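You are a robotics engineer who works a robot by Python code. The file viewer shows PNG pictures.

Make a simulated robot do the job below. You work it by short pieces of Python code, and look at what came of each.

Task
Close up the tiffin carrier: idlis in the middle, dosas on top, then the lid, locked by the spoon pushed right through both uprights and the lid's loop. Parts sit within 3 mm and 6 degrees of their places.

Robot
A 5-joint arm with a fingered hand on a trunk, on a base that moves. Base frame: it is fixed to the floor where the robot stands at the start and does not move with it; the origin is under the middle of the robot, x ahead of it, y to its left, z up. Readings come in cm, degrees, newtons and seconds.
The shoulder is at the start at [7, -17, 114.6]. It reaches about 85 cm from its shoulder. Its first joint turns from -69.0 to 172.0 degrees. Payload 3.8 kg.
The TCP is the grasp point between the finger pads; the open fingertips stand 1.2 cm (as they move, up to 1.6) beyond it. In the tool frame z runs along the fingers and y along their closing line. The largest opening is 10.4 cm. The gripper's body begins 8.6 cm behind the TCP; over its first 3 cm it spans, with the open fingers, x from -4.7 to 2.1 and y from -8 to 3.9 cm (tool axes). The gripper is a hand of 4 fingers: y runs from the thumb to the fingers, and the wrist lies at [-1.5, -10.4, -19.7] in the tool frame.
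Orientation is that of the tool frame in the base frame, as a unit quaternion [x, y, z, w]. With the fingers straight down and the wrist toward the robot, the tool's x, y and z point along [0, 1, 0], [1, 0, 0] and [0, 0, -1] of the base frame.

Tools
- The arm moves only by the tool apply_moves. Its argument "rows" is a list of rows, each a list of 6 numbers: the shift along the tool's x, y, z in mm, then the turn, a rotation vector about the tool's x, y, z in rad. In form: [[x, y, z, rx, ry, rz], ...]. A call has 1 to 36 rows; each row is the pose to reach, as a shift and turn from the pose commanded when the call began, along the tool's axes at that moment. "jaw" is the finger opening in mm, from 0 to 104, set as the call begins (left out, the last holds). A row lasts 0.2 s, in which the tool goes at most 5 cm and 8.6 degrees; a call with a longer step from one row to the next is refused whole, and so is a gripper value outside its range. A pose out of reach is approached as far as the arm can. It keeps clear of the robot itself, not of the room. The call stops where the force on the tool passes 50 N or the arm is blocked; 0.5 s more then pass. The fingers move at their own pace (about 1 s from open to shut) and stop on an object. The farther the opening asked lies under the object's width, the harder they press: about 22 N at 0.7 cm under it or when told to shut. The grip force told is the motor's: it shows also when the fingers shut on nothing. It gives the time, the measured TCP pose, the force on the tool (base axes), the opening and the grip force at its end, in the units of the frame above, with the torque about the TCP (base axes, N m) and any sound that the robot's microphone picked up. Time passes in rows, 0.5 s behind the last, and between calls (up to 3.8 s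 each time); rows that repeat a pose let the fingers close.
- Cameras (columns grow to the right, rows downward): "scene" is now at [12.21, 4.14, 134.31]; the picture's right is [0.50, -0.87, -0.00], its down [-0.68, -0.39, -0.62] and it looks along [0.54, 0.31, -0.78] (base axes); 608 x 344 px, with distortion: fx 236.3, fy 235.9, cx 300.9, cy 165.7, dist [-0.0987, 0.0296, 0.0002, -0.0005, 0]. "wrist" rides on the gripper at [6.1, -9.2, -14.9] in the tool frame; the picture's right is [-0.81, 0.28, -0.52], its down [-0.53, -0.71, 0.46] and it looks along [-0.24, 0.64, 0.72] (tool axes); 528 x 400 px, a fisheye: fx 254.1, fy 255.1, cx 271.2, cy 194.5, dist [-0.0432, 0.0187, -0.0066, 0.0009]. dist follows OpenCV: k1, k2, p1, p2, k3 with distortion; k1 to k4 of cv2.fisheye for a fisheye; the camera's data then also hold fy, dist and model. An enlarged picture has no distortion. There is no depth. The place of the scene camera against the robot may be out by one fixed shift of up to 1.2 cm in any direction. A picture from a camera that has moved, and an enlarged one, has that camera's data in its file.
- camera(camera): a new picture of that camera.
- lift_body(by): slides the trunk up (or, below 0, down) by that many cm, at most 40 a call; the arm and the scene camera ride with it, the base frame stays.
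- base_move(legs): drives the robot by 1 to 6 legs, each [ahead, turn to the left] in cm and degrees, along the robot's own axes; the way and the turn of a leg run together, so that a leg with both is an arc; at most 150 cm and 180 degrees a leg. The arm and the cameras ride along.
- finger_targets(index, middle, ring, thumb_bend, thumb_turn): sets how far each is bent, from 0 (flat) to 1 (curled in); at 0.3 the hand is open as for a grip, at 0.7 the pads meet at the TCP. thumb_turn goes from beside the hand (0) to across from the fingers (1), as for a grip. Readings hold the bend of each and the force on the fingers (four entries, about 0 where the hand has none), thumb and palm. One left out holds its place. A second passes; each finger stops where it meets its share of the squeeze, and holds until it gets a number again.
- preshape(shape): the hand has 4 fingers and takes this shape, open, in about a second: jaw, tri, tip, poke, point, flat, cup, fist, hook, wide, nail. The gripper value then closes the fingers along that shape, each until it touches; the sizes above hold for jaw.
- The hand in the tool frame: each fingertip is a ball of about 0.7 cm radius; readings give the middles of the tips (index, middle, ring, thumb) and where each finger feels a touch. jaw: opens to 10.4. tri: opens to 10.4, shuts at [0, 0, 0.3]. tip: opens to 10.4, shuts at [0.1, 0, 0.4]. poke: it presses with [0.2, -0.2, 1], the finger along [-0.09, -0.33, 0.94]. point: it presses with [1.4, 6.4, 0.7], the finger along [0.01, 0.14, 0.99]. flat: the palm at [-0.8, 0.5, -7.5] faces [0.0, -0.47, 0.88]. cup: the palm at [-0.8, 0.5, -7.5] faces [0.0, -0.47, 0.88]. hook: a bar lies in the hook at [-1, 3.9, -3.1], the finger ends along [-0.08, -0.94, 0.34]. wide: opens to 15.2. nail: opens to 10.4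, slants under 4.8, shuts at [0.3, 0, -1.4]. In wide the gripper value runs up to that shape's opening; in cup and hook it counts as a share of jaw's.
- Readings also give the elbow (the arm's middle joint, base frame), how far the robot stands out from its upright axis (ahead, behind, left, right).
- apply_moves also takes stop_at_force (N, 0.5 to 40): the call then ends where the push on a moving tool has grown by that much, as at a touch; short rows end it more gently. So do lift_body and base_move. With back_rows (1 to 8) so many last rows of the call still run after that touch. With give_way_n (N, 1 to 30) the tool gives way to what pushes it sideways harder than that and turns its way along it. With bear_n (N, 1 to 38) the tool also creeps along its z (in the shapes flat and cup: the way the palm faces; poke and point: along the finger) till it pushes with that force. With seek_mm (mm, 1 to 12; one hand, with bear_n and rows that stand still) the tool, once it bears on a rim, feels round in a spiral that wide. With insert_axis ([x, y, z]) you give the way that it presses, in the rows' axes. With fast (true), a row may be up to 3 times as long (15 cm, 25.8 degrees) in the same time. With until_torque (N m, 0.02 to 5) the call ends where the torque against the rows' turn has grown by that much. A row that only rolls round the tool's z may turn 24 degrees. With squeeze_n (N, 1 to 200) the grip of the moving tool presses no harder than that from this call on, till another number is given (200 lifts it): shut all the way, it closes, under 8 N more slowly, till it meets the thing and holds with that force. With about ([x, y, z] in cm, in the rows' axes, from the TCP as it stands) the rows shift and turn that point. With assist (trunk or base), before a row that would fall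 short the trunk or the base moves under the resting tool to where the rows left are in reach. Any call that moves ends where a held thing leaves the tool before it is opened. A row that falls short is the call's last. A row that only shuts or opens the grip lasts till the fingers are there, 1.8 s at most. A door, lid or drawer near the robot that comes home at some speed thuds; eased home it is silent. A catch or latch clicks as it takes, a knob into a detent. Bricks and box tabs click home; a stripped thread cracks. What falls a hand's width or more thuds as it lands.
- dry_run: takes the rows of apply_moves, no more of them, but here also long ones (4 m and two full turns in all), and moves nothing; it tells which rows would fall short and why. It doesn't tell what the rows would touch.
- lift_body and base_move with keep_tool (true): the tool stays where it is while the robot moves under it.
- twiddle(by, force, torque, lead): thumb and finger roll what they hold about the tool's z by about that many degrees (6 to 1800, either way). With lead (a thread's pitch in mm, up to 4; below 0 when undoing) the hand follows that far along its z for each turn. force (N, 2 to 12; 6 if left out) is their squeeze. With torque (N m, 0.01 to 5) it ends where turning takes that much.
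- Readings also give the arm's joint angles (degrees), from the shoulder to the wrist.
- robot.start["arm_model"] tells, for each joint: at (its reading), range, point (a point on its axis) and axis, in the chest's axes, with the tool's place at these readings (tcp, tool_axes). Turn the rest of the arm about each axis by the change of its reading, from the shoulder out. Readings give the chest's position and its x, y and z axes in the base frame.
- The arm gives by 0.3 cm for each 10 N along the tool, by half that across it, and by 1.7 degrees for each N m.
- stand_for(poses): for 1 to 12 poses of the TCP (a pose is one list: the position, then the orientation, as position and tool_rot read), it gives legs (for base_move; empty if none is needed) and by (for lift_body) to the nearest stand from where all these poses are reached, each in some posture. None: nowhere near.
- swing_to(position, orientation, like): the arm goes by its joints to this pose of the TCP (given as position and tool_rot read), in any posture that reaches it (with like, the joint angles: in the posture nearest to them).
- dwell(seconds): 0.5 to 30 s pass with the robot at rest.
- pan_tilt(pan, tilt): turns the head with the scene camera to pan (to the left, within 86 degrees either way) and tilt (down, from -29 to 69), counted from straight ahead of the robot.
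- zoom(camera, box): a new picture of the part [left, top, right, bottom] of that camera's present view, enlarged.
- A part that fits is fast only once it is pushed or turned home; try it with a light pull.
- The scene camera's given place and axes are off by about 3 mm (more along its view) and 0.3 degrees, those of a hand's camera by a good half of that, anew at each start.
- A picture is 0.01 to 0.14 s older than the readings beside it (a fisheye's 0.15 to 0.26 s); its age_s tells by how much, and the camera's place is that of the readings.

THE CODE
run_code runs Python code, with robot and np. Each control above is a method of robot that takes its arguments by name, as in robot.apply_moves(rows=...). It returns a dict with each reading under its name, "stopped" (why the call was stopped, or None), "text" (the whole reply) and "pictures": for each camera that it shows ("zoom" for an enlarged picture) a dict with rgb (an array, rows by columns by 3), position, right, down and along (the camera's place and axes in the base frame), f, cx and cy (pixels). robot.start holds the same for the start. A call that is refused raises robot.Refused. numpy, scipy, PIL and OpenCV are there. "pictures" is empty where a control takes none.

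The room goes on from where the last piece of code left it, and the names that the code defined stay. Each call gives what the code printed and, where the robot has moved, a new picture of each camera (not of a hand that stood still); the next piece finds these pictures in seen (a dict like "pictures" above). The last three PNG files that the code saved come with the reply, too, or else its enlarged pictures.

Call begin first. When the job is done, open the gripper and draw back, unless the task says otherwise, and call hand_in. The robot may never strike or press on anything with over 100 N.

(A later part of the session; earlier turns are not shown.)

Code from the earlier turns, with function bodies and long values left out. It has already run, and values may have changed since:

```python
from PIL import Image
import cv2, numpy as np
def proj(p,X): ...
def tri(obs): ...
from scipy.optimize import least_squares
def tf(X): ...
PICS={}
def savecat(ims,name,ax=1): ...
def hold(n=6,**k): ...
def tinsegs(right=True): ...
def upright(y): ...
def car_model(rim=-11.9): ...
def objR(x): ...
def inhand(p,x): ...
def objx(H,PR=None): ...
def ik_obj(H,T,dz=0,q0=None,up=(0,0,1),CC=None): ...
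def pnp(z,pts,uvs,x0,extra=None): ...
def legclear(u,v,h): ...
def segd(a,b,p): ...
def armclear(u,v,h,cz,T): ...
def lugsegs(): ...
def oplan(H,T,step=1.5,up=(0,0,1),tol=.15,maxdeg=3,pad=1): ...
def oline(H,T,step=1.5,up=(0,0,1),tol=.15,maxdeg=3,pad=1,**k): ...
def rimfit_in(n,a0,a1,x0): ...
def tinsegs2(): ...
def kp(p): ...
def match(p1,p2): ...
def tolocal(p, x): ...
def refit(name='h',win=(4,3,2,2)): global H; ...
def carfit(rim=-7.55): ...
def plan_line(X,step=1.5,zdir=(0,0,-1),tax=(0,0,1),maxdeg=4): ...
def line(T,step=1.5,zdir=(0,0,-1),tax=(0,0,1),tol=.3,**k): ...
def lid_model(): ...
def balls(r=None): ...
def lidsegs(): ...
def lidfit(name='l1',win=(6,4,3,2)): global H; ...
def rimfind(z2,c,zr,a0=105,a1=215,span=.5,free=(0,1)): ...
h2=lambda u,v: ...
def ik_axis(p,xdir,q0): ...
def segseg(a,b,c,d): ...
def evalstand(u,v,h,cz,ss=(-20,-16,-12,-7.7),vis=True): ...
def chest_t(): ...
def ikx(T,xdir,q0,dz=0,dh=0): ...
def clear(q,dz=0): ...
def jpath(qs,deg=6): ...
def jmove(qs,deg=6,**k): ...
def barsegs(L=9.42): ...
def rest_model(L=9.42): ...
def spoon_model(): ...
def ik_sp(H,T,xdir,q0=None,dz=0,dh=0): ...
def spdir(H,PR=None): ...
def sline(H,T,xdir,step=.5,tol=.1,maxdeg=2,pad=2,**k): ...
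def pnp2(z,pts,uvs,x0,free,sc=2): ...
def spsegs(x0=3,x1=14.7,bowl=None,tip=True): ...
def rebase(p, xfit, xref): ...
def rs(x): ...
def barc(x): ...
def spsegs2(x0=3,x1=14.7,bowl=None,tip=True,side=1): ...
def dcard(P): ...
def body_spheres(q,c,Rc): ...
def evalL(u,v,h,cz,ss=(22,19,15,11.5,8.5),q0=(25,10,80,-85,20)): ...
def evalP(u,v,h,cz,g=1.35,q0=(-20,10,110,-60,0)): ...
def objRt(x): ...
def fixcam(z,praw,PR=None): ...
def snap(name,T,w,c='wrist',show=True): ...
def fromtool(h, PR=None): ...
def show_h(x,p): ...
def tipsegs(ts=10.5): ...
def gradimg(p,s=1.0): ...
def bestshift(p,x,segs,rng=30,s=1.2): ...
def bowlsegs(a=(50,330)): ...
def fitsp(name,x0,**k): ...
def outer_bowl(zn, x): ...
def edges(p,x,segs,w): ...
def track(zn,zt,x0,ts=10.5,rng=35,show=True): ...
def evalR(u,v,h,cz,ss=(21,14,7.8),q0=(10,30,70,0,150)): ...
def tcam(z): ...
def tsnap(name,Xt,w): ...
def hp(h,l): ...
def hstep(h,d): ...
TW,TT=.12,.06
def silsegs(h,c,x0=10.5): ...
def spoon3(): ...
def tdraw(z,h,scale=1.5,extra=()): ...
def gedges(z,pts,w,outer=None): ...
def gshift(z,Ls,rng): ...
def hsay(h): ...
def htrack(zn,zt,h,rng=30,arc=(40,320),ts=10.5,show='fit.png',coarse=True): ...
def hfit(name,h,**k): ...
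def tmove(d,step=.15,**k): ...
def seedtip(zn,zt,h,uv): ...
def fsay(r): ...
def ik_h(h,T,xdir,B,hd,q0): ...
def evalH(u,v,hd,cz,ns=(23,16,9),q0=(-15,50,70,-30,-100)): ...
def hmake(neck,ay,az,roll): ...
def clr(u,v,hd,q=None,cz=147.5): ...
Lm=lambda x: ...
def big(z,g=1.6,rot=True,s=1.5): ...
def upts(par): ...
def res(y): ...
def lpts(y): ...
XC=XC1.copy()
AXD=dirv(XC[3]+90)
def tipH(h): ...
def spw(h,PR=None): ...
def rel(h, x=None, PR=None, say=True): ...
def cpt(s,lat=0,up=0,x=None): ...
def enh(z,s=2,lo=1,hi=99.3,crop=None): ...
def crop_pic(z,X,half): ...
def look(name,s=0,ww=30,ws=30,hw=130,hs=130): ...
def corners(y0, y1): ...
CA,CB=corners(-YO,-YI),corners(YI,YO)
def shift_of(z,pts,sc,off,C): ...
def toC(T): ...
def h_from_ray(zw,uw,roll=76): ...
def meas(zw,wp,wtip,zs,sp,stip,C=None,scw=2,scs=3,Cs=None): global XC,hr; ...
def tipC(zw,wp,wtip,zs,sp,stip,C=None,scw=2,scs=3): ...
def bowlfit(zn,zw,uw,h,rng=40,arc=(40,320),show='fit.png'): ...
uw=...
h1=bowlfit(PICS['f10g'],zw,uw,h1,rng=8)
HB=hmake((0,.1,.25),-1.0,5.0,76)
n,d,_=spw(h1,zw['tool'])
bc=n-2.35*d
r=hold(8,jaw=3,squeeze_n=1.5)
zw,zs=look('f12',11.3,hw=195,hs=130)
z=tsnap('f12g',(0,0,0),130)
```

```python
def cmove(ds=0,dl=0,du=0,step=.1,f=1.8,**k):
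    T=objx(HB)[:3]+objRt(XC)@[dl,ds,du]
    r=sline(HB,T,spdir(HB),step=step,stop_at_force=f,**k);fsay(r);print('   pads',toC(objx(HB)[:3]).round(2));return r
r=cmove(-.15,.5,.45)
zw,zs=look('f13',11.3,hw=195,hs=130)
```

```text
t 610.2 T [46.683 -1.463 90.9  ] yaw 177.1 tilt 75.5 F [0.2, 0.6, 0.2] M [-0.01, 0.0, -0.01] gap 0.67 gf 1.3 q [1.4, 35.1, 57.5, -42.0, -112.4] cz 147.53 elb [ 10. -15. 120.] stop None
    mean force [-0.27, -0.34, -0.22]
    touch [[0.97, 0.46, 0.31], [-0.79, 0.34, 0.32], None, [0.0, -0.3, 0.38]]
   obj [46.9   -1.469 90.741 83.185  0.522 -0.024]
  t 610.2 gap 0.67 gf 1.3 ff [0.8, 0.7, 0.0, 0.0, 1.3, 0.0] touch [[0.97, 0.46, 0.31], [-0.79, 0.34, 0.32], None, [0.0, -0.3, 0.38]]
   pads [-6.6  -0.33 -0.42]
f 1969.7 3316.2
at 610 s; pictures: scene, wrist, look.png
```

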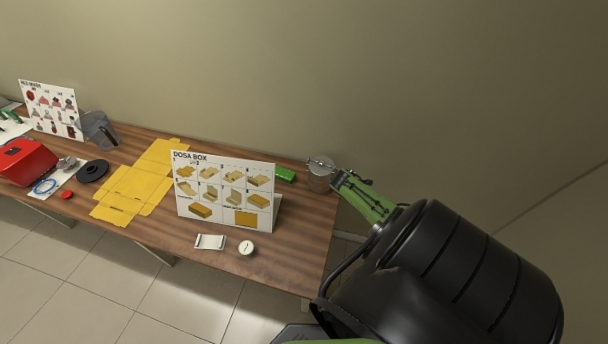

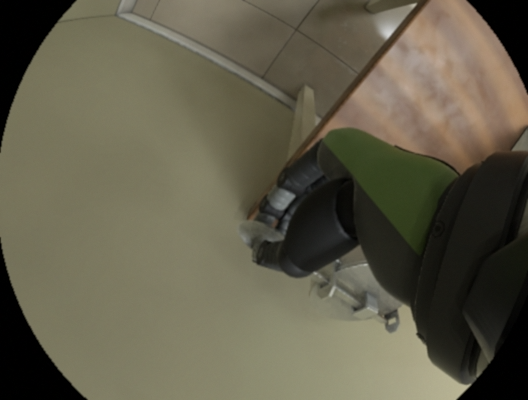

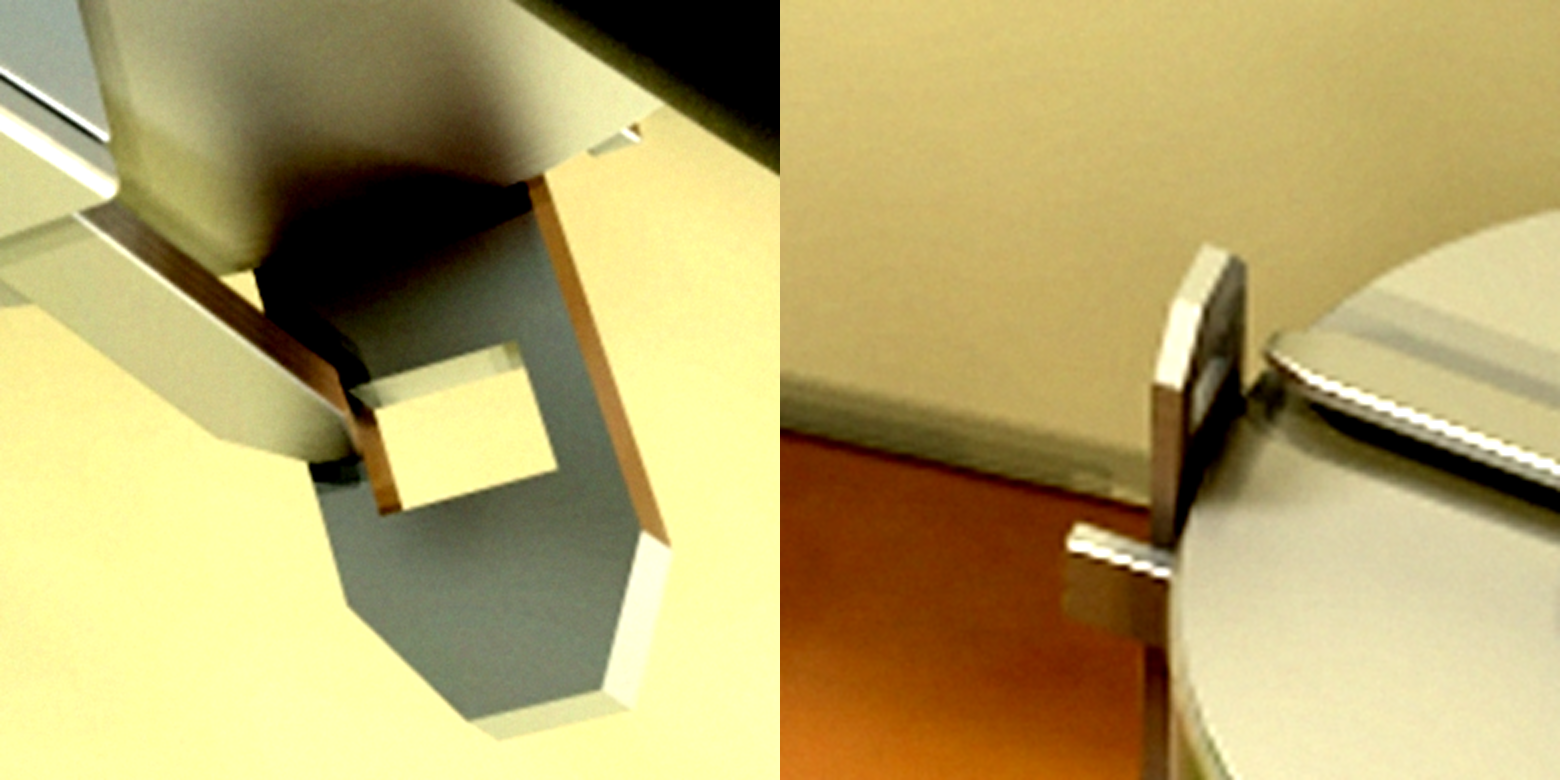

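```python
SC_=dict(ln=(1181,390),lnb=(1156,384),tn=(1199,306),tnb=(1174,300),tf=(1232,252),tfb=(1206,246),lf=(1248,265))
t,uw=tipC(zw,dict(ln=(641,527),lnb=(671,546),tn=(601,688),tnb=(634,711),tf=(467,720),tfb=(500,742),lf=(349,605),bn=(515,341),un=(557,467),uf=(381,515)),(338,459),zs,SC_,(1272,341))
r=cmove(0,float(np.clip(t[1]/1.75,-.35,.35)),float(np.clip(t[2]/1.75,-.2,.2)),step=.08)
zw,zs=look('f14',11.3,hw=195,hs=130)
```

```text
shift [15.5 12. ] scatter [1.8 2.6]
  shift [23.2 -2.3] scatter [0.6 0.9]
tip (s,lat,up) [11.17  0.52  0.11] [array([ 0.1, -0.1]), array([-0. , -0.2])]
t 611.6 T [47.053 -1.371 90.95 ] yaw 177.2 tilt 75.8 F [-0.9, -0.6, -1.0] M [-0.01, 0.0, 0.0] gap 0.67 gf 1.5 q [1.8, 35.2, 56.9, -41.5, -112.7] cz 147.53 elb [ 11. -14. 120.] stop None
    mean force [0.34, -0.22, -0.3]
    touch [[0.78, 0.43, 0.19], [-0.78, 0.28, 0.33], None, [0.0, -0.28, 0.38]]
   obj [47.27  -1.376 90.792 83.438  0.272 -0.083]
  t 611.6 gap 0.67 gf 1.5 ff [0.7, 1.0, 0.0, 0.0, 1.5, 0.1] touch [[0.78, 0.43, 0.19], [-0.78, 0.28, 0.33], None, [0.0, -0.28, 0.38]]
   pads [-6.47  0.02 -0.37]
f 1969.7 3316.2
at 612 s; pictures: scene, wrist, look.png
```

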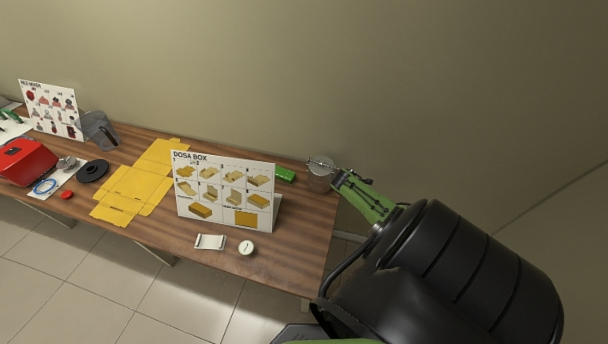

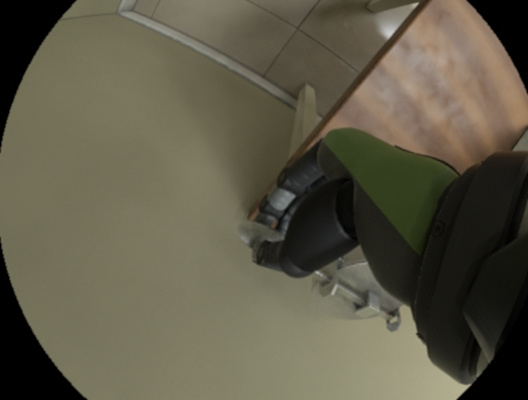

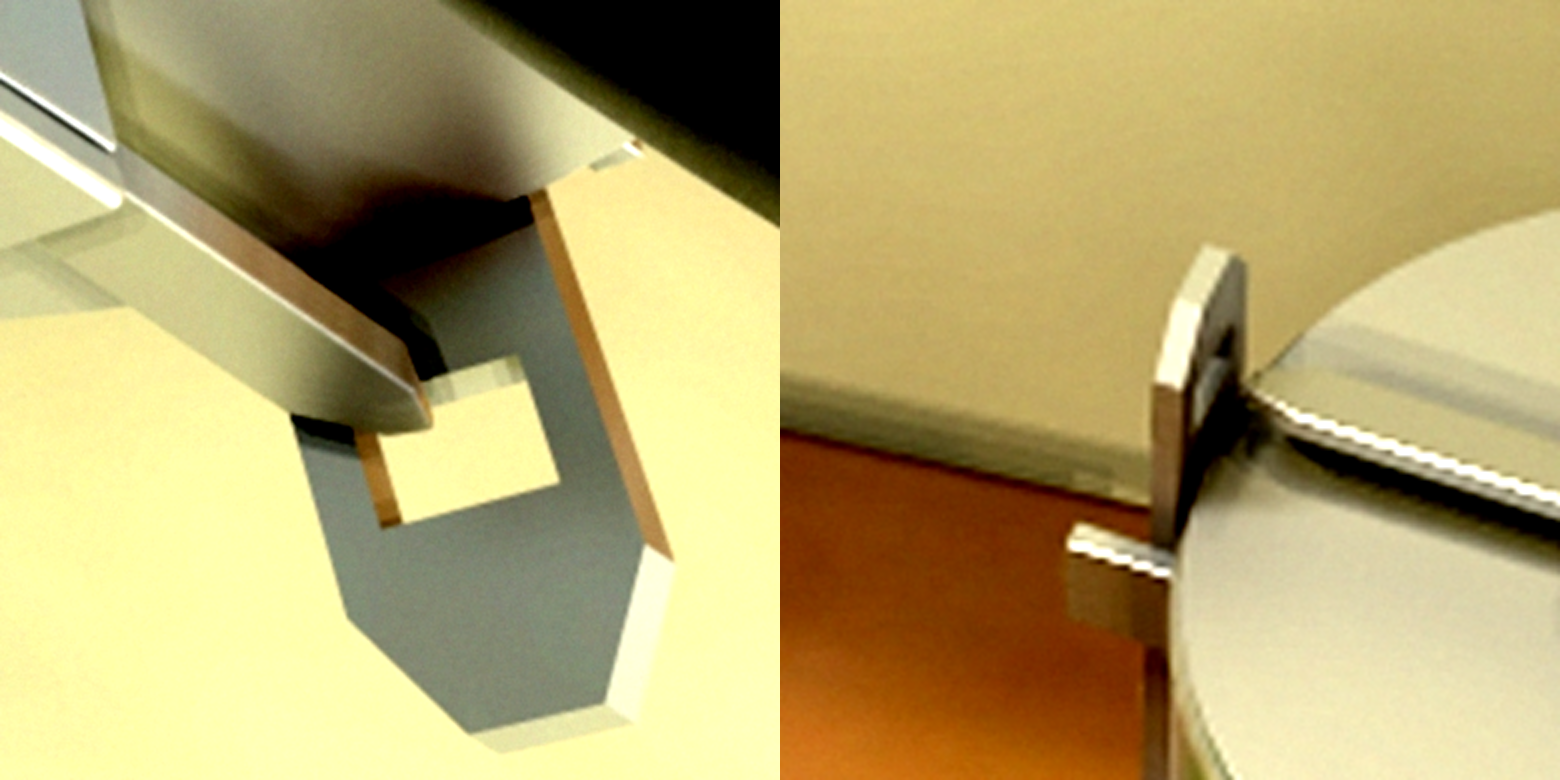

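```python
t,uw=tipC(zw,dict(ln=(645,541),lnb=(675,560),tn=(604,702),tnb=(636,724),tf=(470,734),tfb=(502,755),lf=(349,617),bn=(516,355),un=(560,482),uf=(381,529)),(411,431),zs,SC_,(1254,388))
if abs(t[1])<.25 and abs(t[2])<.17:
    r=cmove(.9,0,0,step=.1)
    zw,zs=look('f15',11.3,hw=195,hs=130)
```

```text
shift [17.2 18.2] scatter [1.8 2.5]
  shift [23.1 -2.5] scatter [0.6 0.9]
tip (s,lat,up) [11.14 -0.02 -0.  ] [array([ 1.5, -2.2]), array([ 0.3, -1.1])]
t 614.0 T [47.108 -0.501 90.94 ] yaw 177.6 tilt 75.5 F [-0.3, -0.4, -0.2] M [-0.01, 0.0, 0.0] gap 0.67 gf 1.8 q [3.1, 34.7, 56.2, -42.0, -113.7] cz 147.53 elb [ 11. -14. 120.] stop None
    mean force [0.23, 0.26, 0.01]
    touch [[0.93, 0.33, 0.27], [-0.83, 0.32, 0.18], None, [-0.02, -0.41, 0.46]]
   obj [47.325 -0.505 90.781 83.627  0.491 -0.006]
  t 614.0 gap 0.67 gf 1.8 ff [0.6, 1.1, 0.0, 0.0, 1.4, 0.0] touch [[0.93, 0.33, 0.27], [-0.83, 0.32, 0.18], None, [-0.02, -0.41, 0.46]]
   pads [-5.6  -0.02 -0.38]
f 1969.7 3316.2
at 614 s; pictures: scene, wrist, look.png
```

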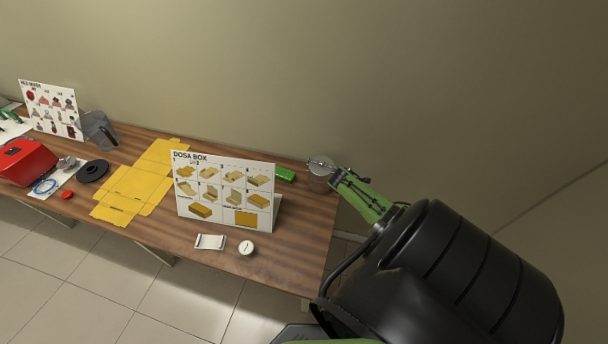

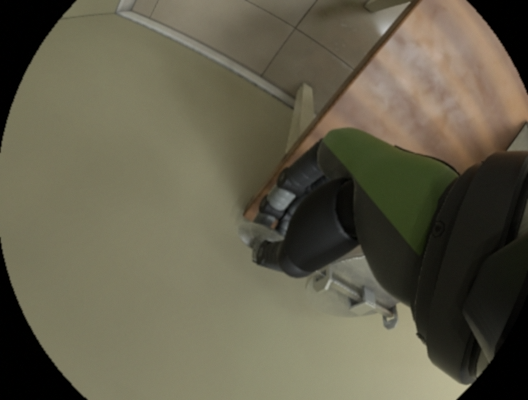

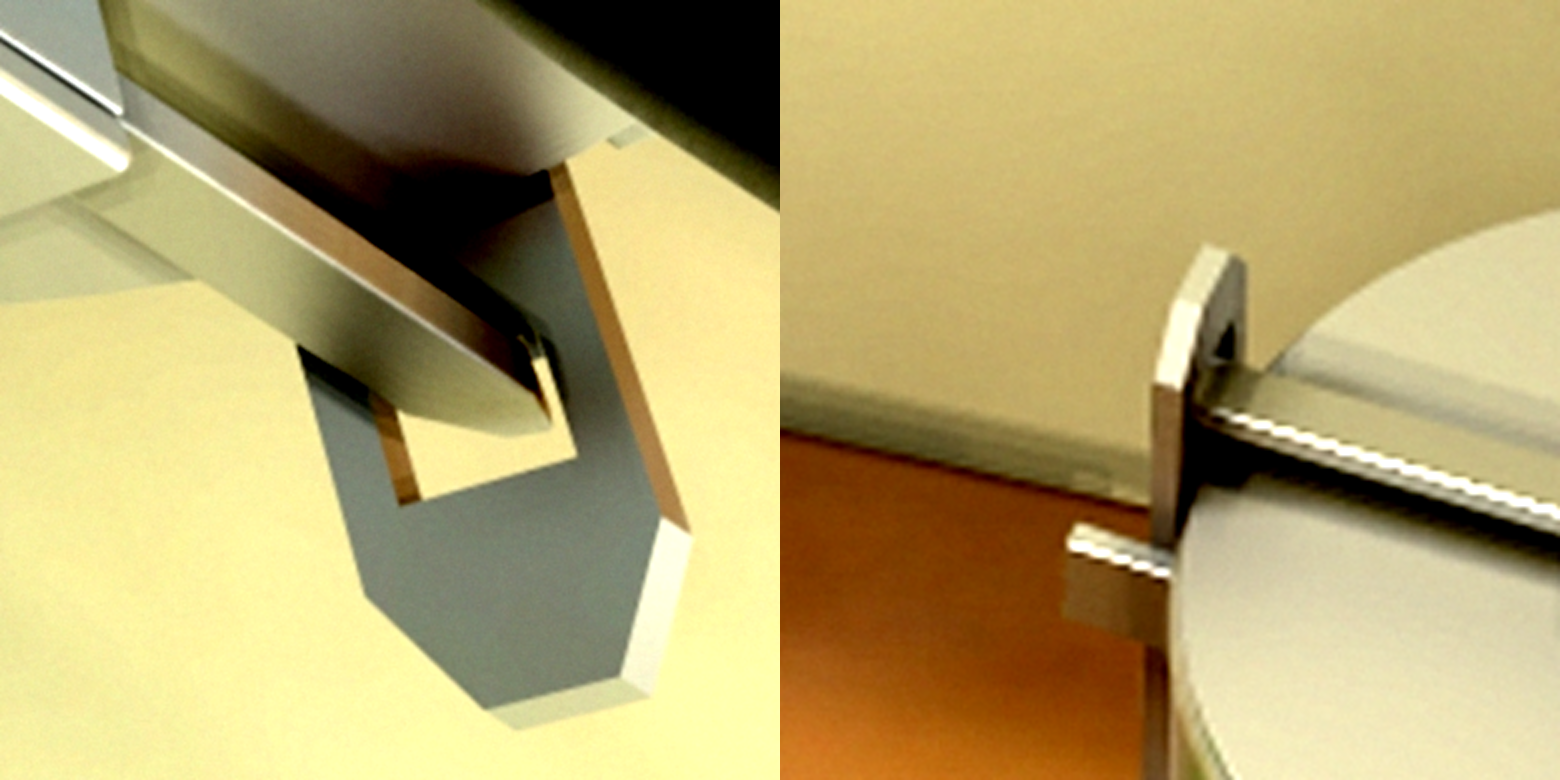

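```python
r=cmove(1.2,-.1,-.04,step=.1)
zw,zs=look('f16',11.8,hw=195,hs=130)
```

```text
t 617.2 T [47.044  0.757 90.98 ] yaw 176.9 tilt 74.9 F [1.4, -0.2, -0.6] M [-0.02, 0.01, 0.0] gap 0.67 gf 2.2 q [5.0, 33.8, 55.1, -42.4, -114.9] cz 147.53 elb [ 11. -13. 120.] stop None
    mean force [0.1, -0.14, 0.04]
    touch [[0.9, 0.28, 0.29], [-0.85, 0.28, 0.35], None, [-0.02, -0.44, 0.37]]
   obj [47.26   0.754 90.818 83.654  1.182 -0.145]
  t 617.2 gap 0.67 gf 2.2 ff [0.6, 0.9, 0.0, 0.0, 1.7, 0.0] touch [[0.9, 0.28, 0.29], [-0.85, 0.28, 0.35], None, [-0.02, -0.44, 0.37]]
   pads [-4.35 -0.23 -0.34]
f 1969.7 3316.2
at 617 s; pictures: scene, wrist, look.png
```

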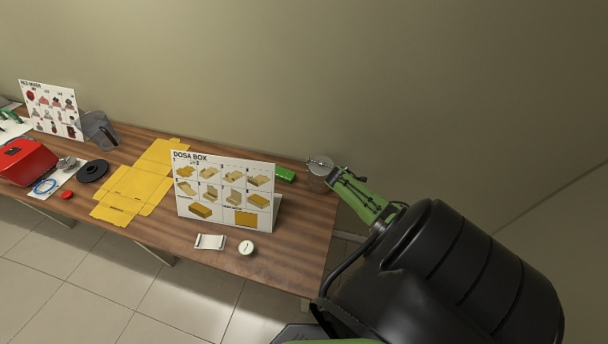

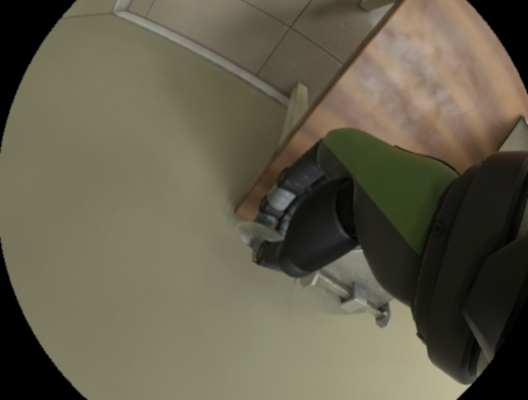

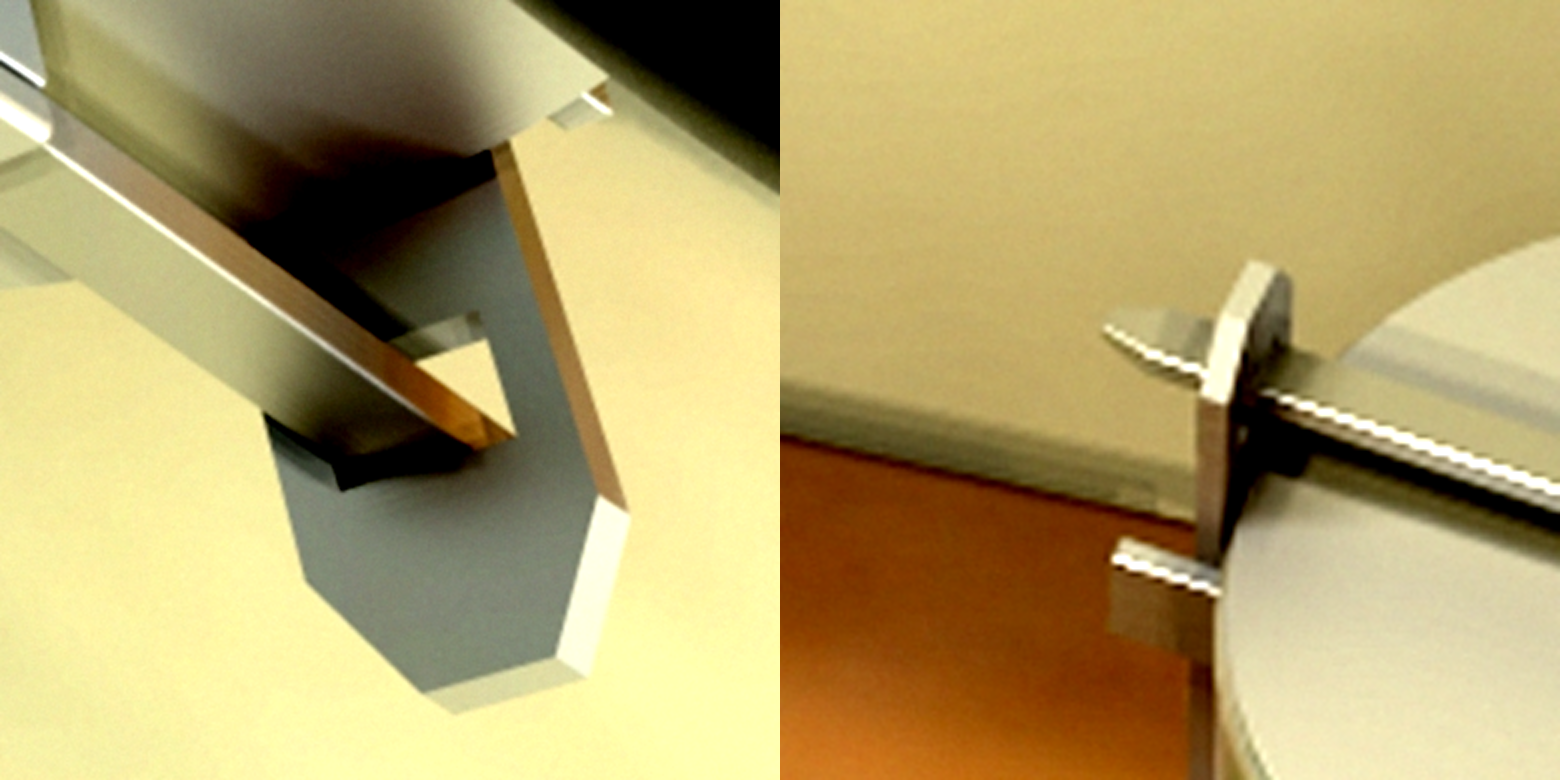

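```python
r=cmove(1.7,.12,.03,step=.1,f=1.6)
zw,zs=look('f17',13,hw=195,hs=130)
z=tsnap('f17g',(-1,0,0),130);Image.fromarray(enh(z,1.5,lo=0,hi=99.5)).save('grip.png')
```

```text
t 621.4 T [47.426  2.289 91.11 ] yaw 176.3 tilt 74.1 F [0.5, -1.1, 0.2] M [-0.02, -0.03, -0.01] gap 0.67 gf 1.6 q [8.2, 32.7, 52.7, -43.0, -116.7] cz 147.53 elb [ 11. -11. 120.] stop None
    mean force [-0.1, -1.02, 0.02]
    touch [[0.87, 0.26, 0.25], [-0.67, 0.29, 0.19], None, [0.01, -0.46, 0.38]]
   obj [47.639  2.285 90.945 83.354  1.941 -0.207]
  t 621.4 gap 0.67 gf 1.6 ff [0.6, 1.0, 0.0, 0.0, 1.8, 0.1] touch [[0.87, 0.26, 0.25], [-0.67, 0.29, 0.19], None, [0.01, -0.46, 0.38]]
   pads [-2.79 -0.02 -0.21]
f 1969.7 3316.2
at 621 s; pictures: scene, wrist, look.png, grip.png
```

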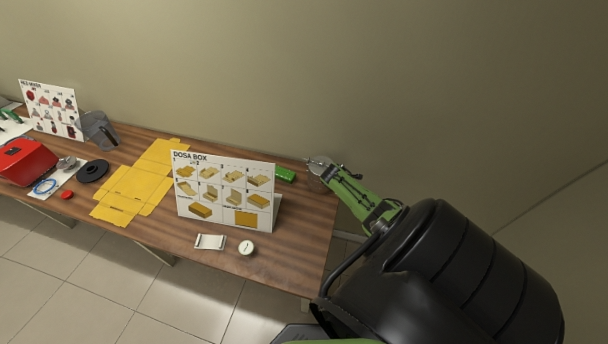

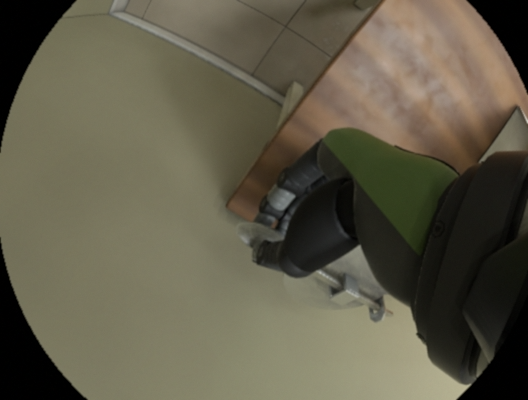

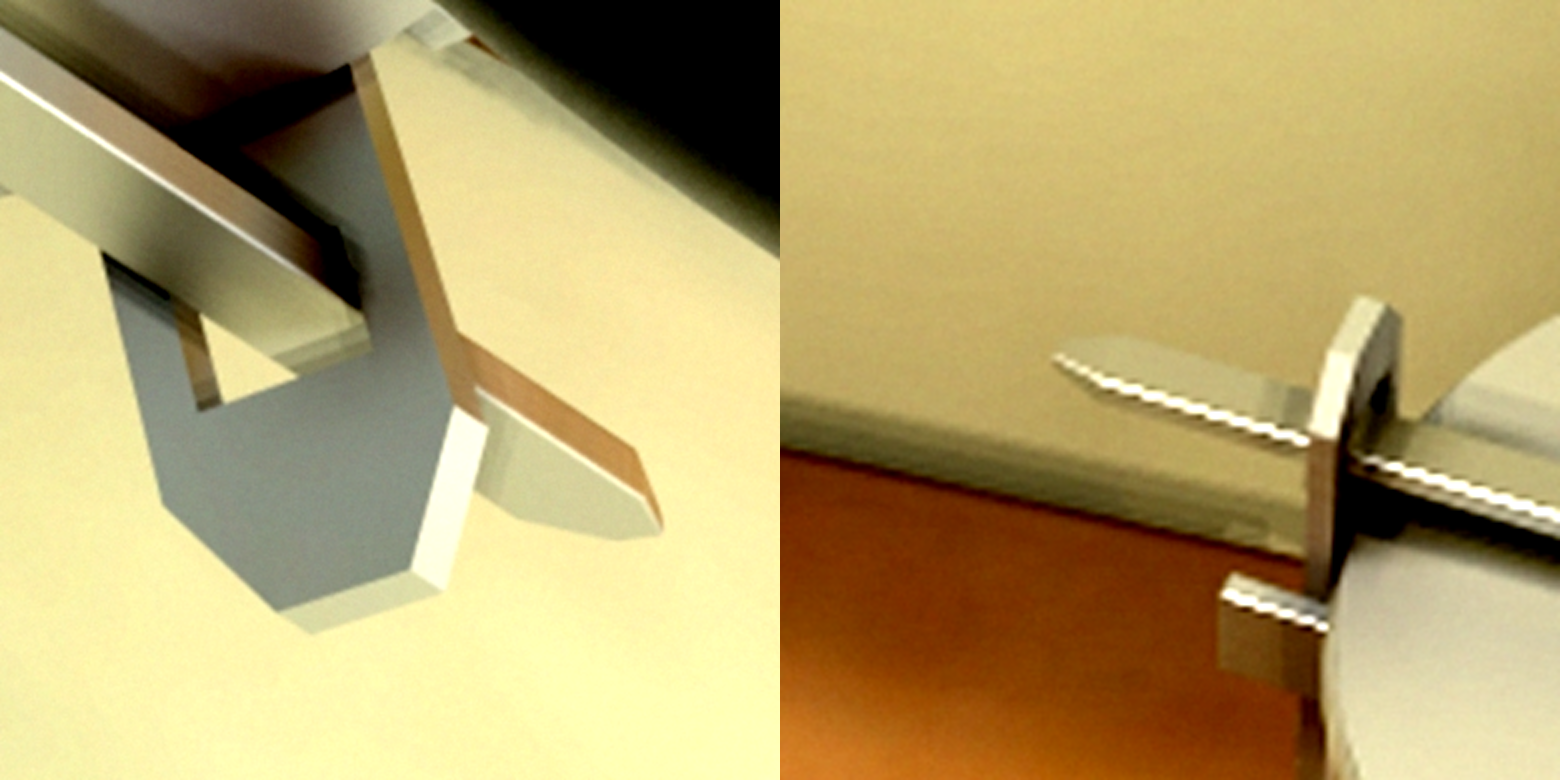

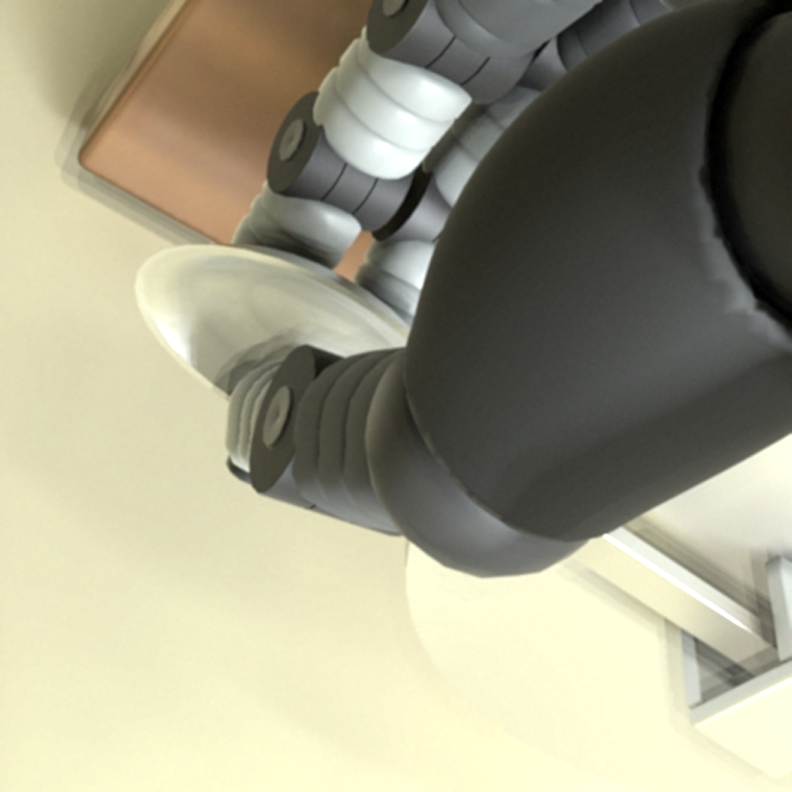

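```python
t,uw=tipC(zw,dict(ln=(454,404),lnb=(488,427),tn=(409,569),tnb=(443,593),tf=(277,610),tfb=(312,634),lf=(163,505),un=(372,353),uf=(198,411)),(644,536),
  zs,dict(ln=(1336,441),lnb=(1311,435),tn=(1354,357),tnb=(1329,351),tf=(1386,303),tfb=(1360,297),lf=(1402,317)),(1059,351))
left=15.3-t[0];print('left',left)
r=cmove(float(np.clip(left,0,.65)),-.12,-.08,step=.07,f=1.3)
zw,zs=look('f18',13,hw=195,hs=130)
```

```text
shift [15.1 19.9] scatter [1.9 1. ]
  shift [23.1 -2.1] scatter [0.5 0.9]
tip (s,lat,up) [14.96 -0.19 -0.19] [array([-0. ,  0.1]), array([-0.1,  0.1])]
left 0.3448936781852421
t 623.2 T [47.272  2.624 90.92 ] yaw 176.9 tilt 73.7 F [0.3, 0.1, 0.9] M [0.0, 0.02, 0.01] gap 0.66 gf 1.0 q [8.9, 32.4, 52.2, -43.4, -117.2] cz 147.53 elb [ 11. -11. 120.] stop None
    mean force [0.81, -0.02, 0.8]
    touch [[0.92, 0.3, 0.27], [-0.65, 0.25, 0.22], None, [0.05, -0.53, 0.49]]
   obj [47.484  2.621 90.754 83.496  2.325 -0.057]
  t 623.2 gap 0.66 gf 1.0 ff [0.5, 0.7, 0.0, 0.0, 2.2, 0.1] touch [[0.92, 0.3, 0.27], [-0.65, 0.25, 0.22], None, [0.05, -0.53, 0.49]]
   pads [-2.47 -0.21 -0.4 ]
f 1969.7 3316.2
at 623 s; pictures: scene, wrist, look.png
```

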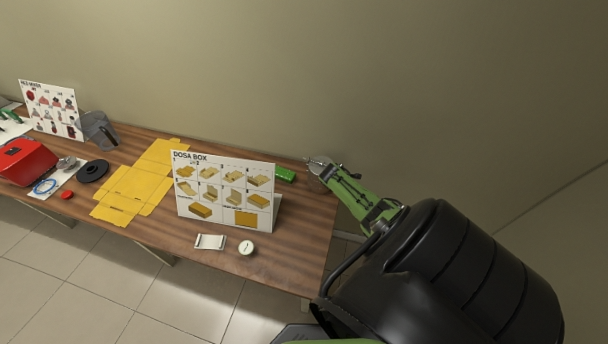

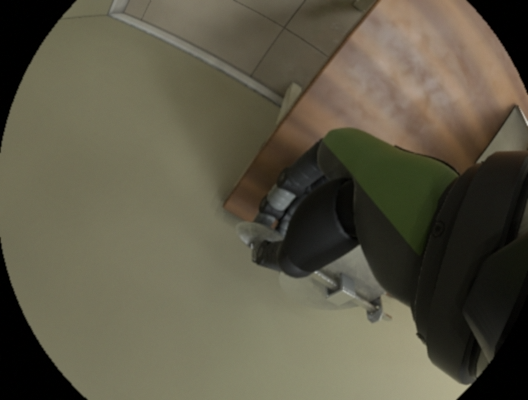

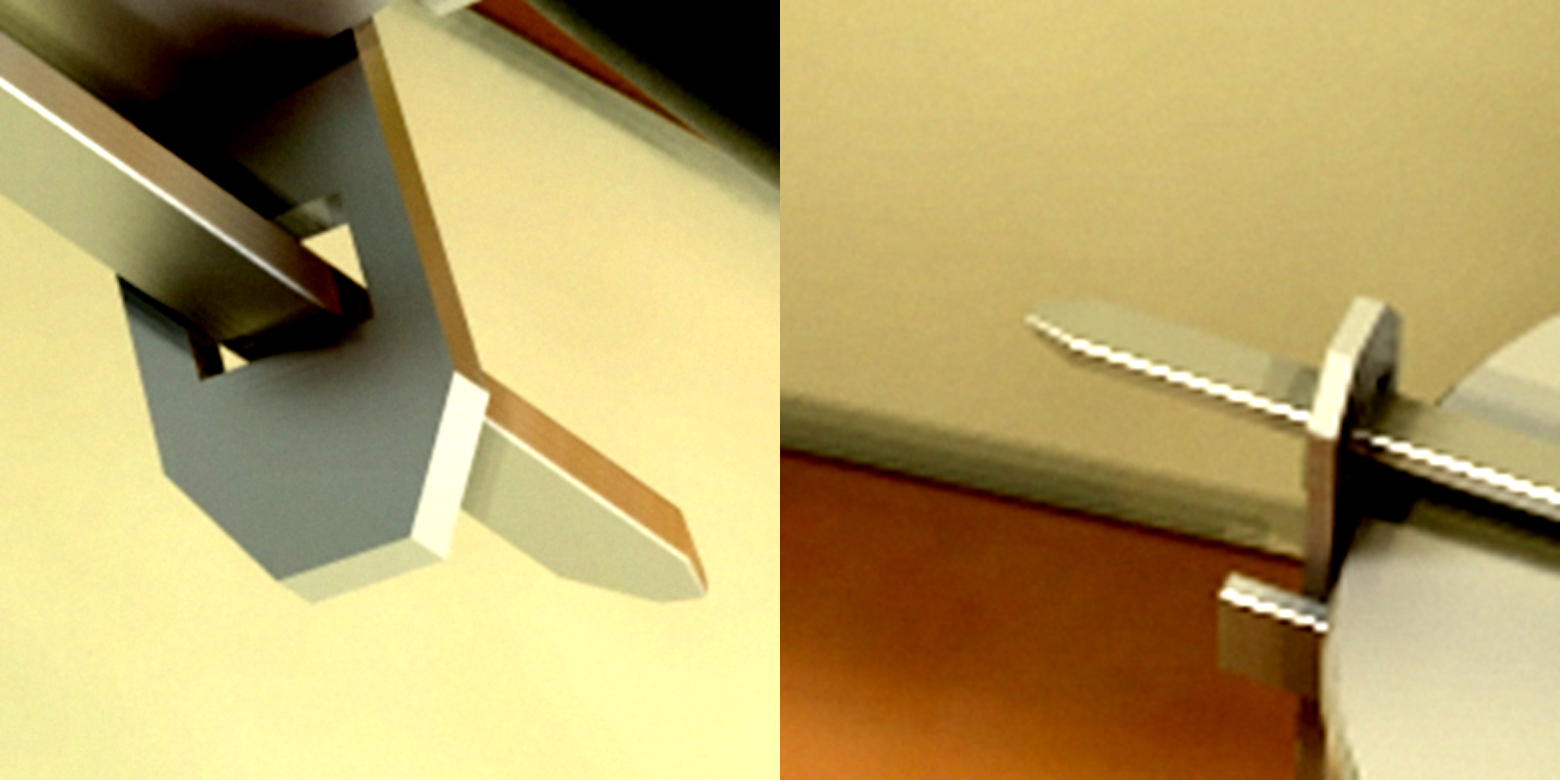

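```python
t,uw=tipC(zw,dict(ln=(455,370),lnb=(490,393),tn=(411,536),tnb=(445,560),tf=(278,580),tfb=(313,604),lf=(164,473),un=(374,319),uf=(200,381)),(689,597),
  zs,dict(ln=(1336,441),lnb=(1311,435),tn=(1354,357),tnb=(1329,351),tf=(1386,303),tfb=(1360,297),lf=(1402,317)),(1031,313))
r=hold(5,jaw=17)
r=cmove(-1.2,-1.2,.05,step=.2,f=2)
r=cmove(-1.0,-3.3,.1,step=.4,f=2)
zw,zs=look('f19',13,hw=195,hs=130)
```

```text
shift [18.   3.8] scatter [2.1 1. ]
  shift [23.6 -2.2] scatter [0.5 0.9]
tip (s,lat,up) [15.31 -0.08  0.16] [array([ 0.6, -1. ]), array([-0. , -0.3])]
t 625.0 T [47.3    2.621 90.9  ] yaw 176.9 tilt 73.7 F [0.2, -0.1, 0.0] M [0.01, 0.02, 0.02] gap 1.68 gf 0.0 q [8.9, 32.4, 52.2, -43.3, -117.2] cz 147.53 elb [ 11. -11. 120.] stop None
    mean force [-0.2, 0.22, 0.2]
   ff [0.1, 0.0, 0.0, 0.0, 0.1, 0.0] tips [[0.95, 1.42, 0.41], [-0.93, 1.54, 0.4], [-2.52, -0.65, -5.53], [-0.04, -1.59, 0.27]]
t 627.4 T [45.838  1.536 90.9  ] yaw 177.0 tilt 73.8 F [0.0, 0.3, -0.2] M [-0.02, 0.05, 0.01] gap 1.68 gf 0.0 q [4.5, 32.9, 57.8, -45.3, -114.7] cz 147.53 elb [ 10. -13. 119.] stop None
    mean force [0.21, 0.24, 0.09]
   obj [46.05   1.532 90.734 83.453  2.204 -0.011]
  t 627.4 gap 1.68 gf 0.0 ff [0.0, 0.0, 0.0, 0.1, 0.1, 0.0] touch None
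   pads [-3.72 -1.52 -0.42]
t 629.8 T [42.585  1.025 90.94 ] yaw 177.3 tilt 72.8 F [-0.2, 0.2, 0.1] M [-0.03, 0.01, 0.02] gap 1.68 gf 0.0 q [-2.1, 32.8, 68.1, -50.3, -111.4] cz 147.53 elb [  8. -16. 119.] stop None
    mean force [0.18, -0.07, 0.01]
   obj [42.794  1.022 90.77  83.707  3.252  0.06 ]
  t 629.8 gap 1.68 gf 0.0 ff [0.0, 0.1, 0.0, 0.1, 0.1, 0.0] touch None
   pads [-4.59 -4.7  -0.39]
f 1969.7 3316.2
at 630 s; pictures: scene, wrist, look.png
```

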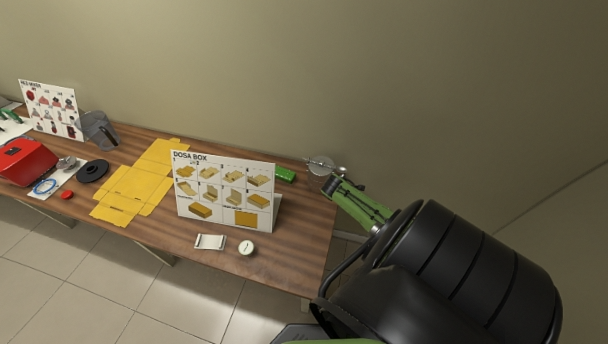

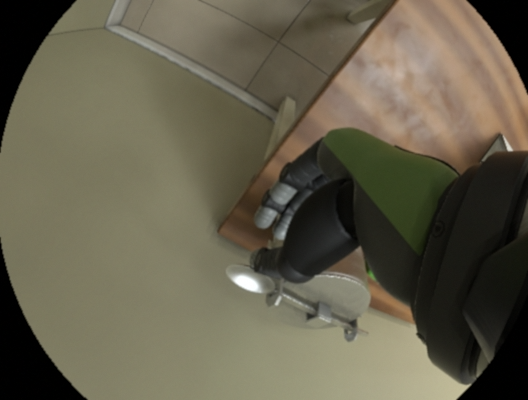

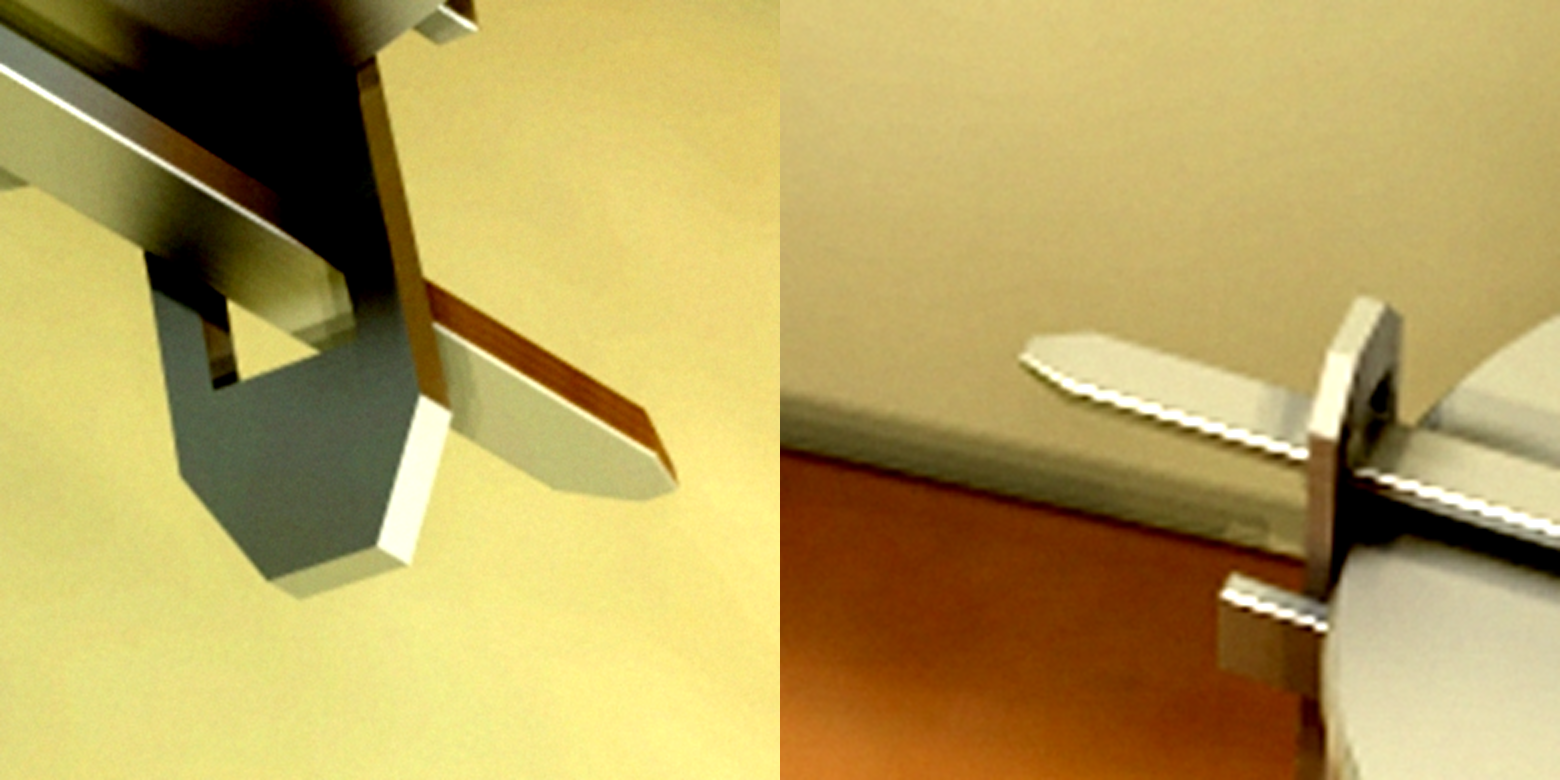

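```python
r=cmove(-4,-14,2,step=1.2,f=6)
r=hold(5,jaw=80,squeeze_n=200)
z=snap('g1w',cpt(5.5,0,-4),150,show=False);Image.fromarray(enh(z,2,lo=5,hi=99.7)[::-1,::-1]).save('fin_w.png')
z=snap('g1s',cpt(5,0,-5),75,c='scene',show=False);Image.fromarray(enh(z,2.4,lo=.5,hi=99.8)).save('fin_s.png')
```

```text
t 636.2 T [28.192 -1.35  92.94 ] yaw 176.5 tilt 66.1 F [0.2, 0.2, 0.9] M [0.03, -0.04, -0.01] gap 1.68 gf 0.1 q [-22.8, 30.7, 101.1, -67.5, -102.0] cz 147.53 elb [  3. -24. 120.] stop None
    mean force [-0.13, -0.9, 0.16]
   obj [28.38  -1.352 92.747 83.42   9.968  0.263]
  t 636.2 gap 1.68 gf 0.1 ff [0.0, 0.0, 0.1, 0.0, 0.1, 0.0] touch None
   pads [ -8.57 -18.75   1.59]
t 638.0 T [28.202 -1.33  92.93 ] yaw 176.5 tilt 66.1 F [0.2, 0.2, 0.3] M [-0.01, 0.04, 0.02] gap 8.13 gf 0.1 q [-22.7, 30.7, 101.1, -67.5, -102.0] cz 147.53 elb [  3. -24. 120.] stop None
    mean force [-0.14, -0.08, 0.0]
   ff [0.0, 0.1, 0.0, 0.0, 0.0, 0.0] tips [[0.88, 4.71, 0.41], [-0.89, 4.74, 0.42], [-2.52, -0.65, -5.53], [0.04, -4.86, 0.26]]
at 638 s; pictures: scene, wrist, fin_w.png, fin_s.png
```

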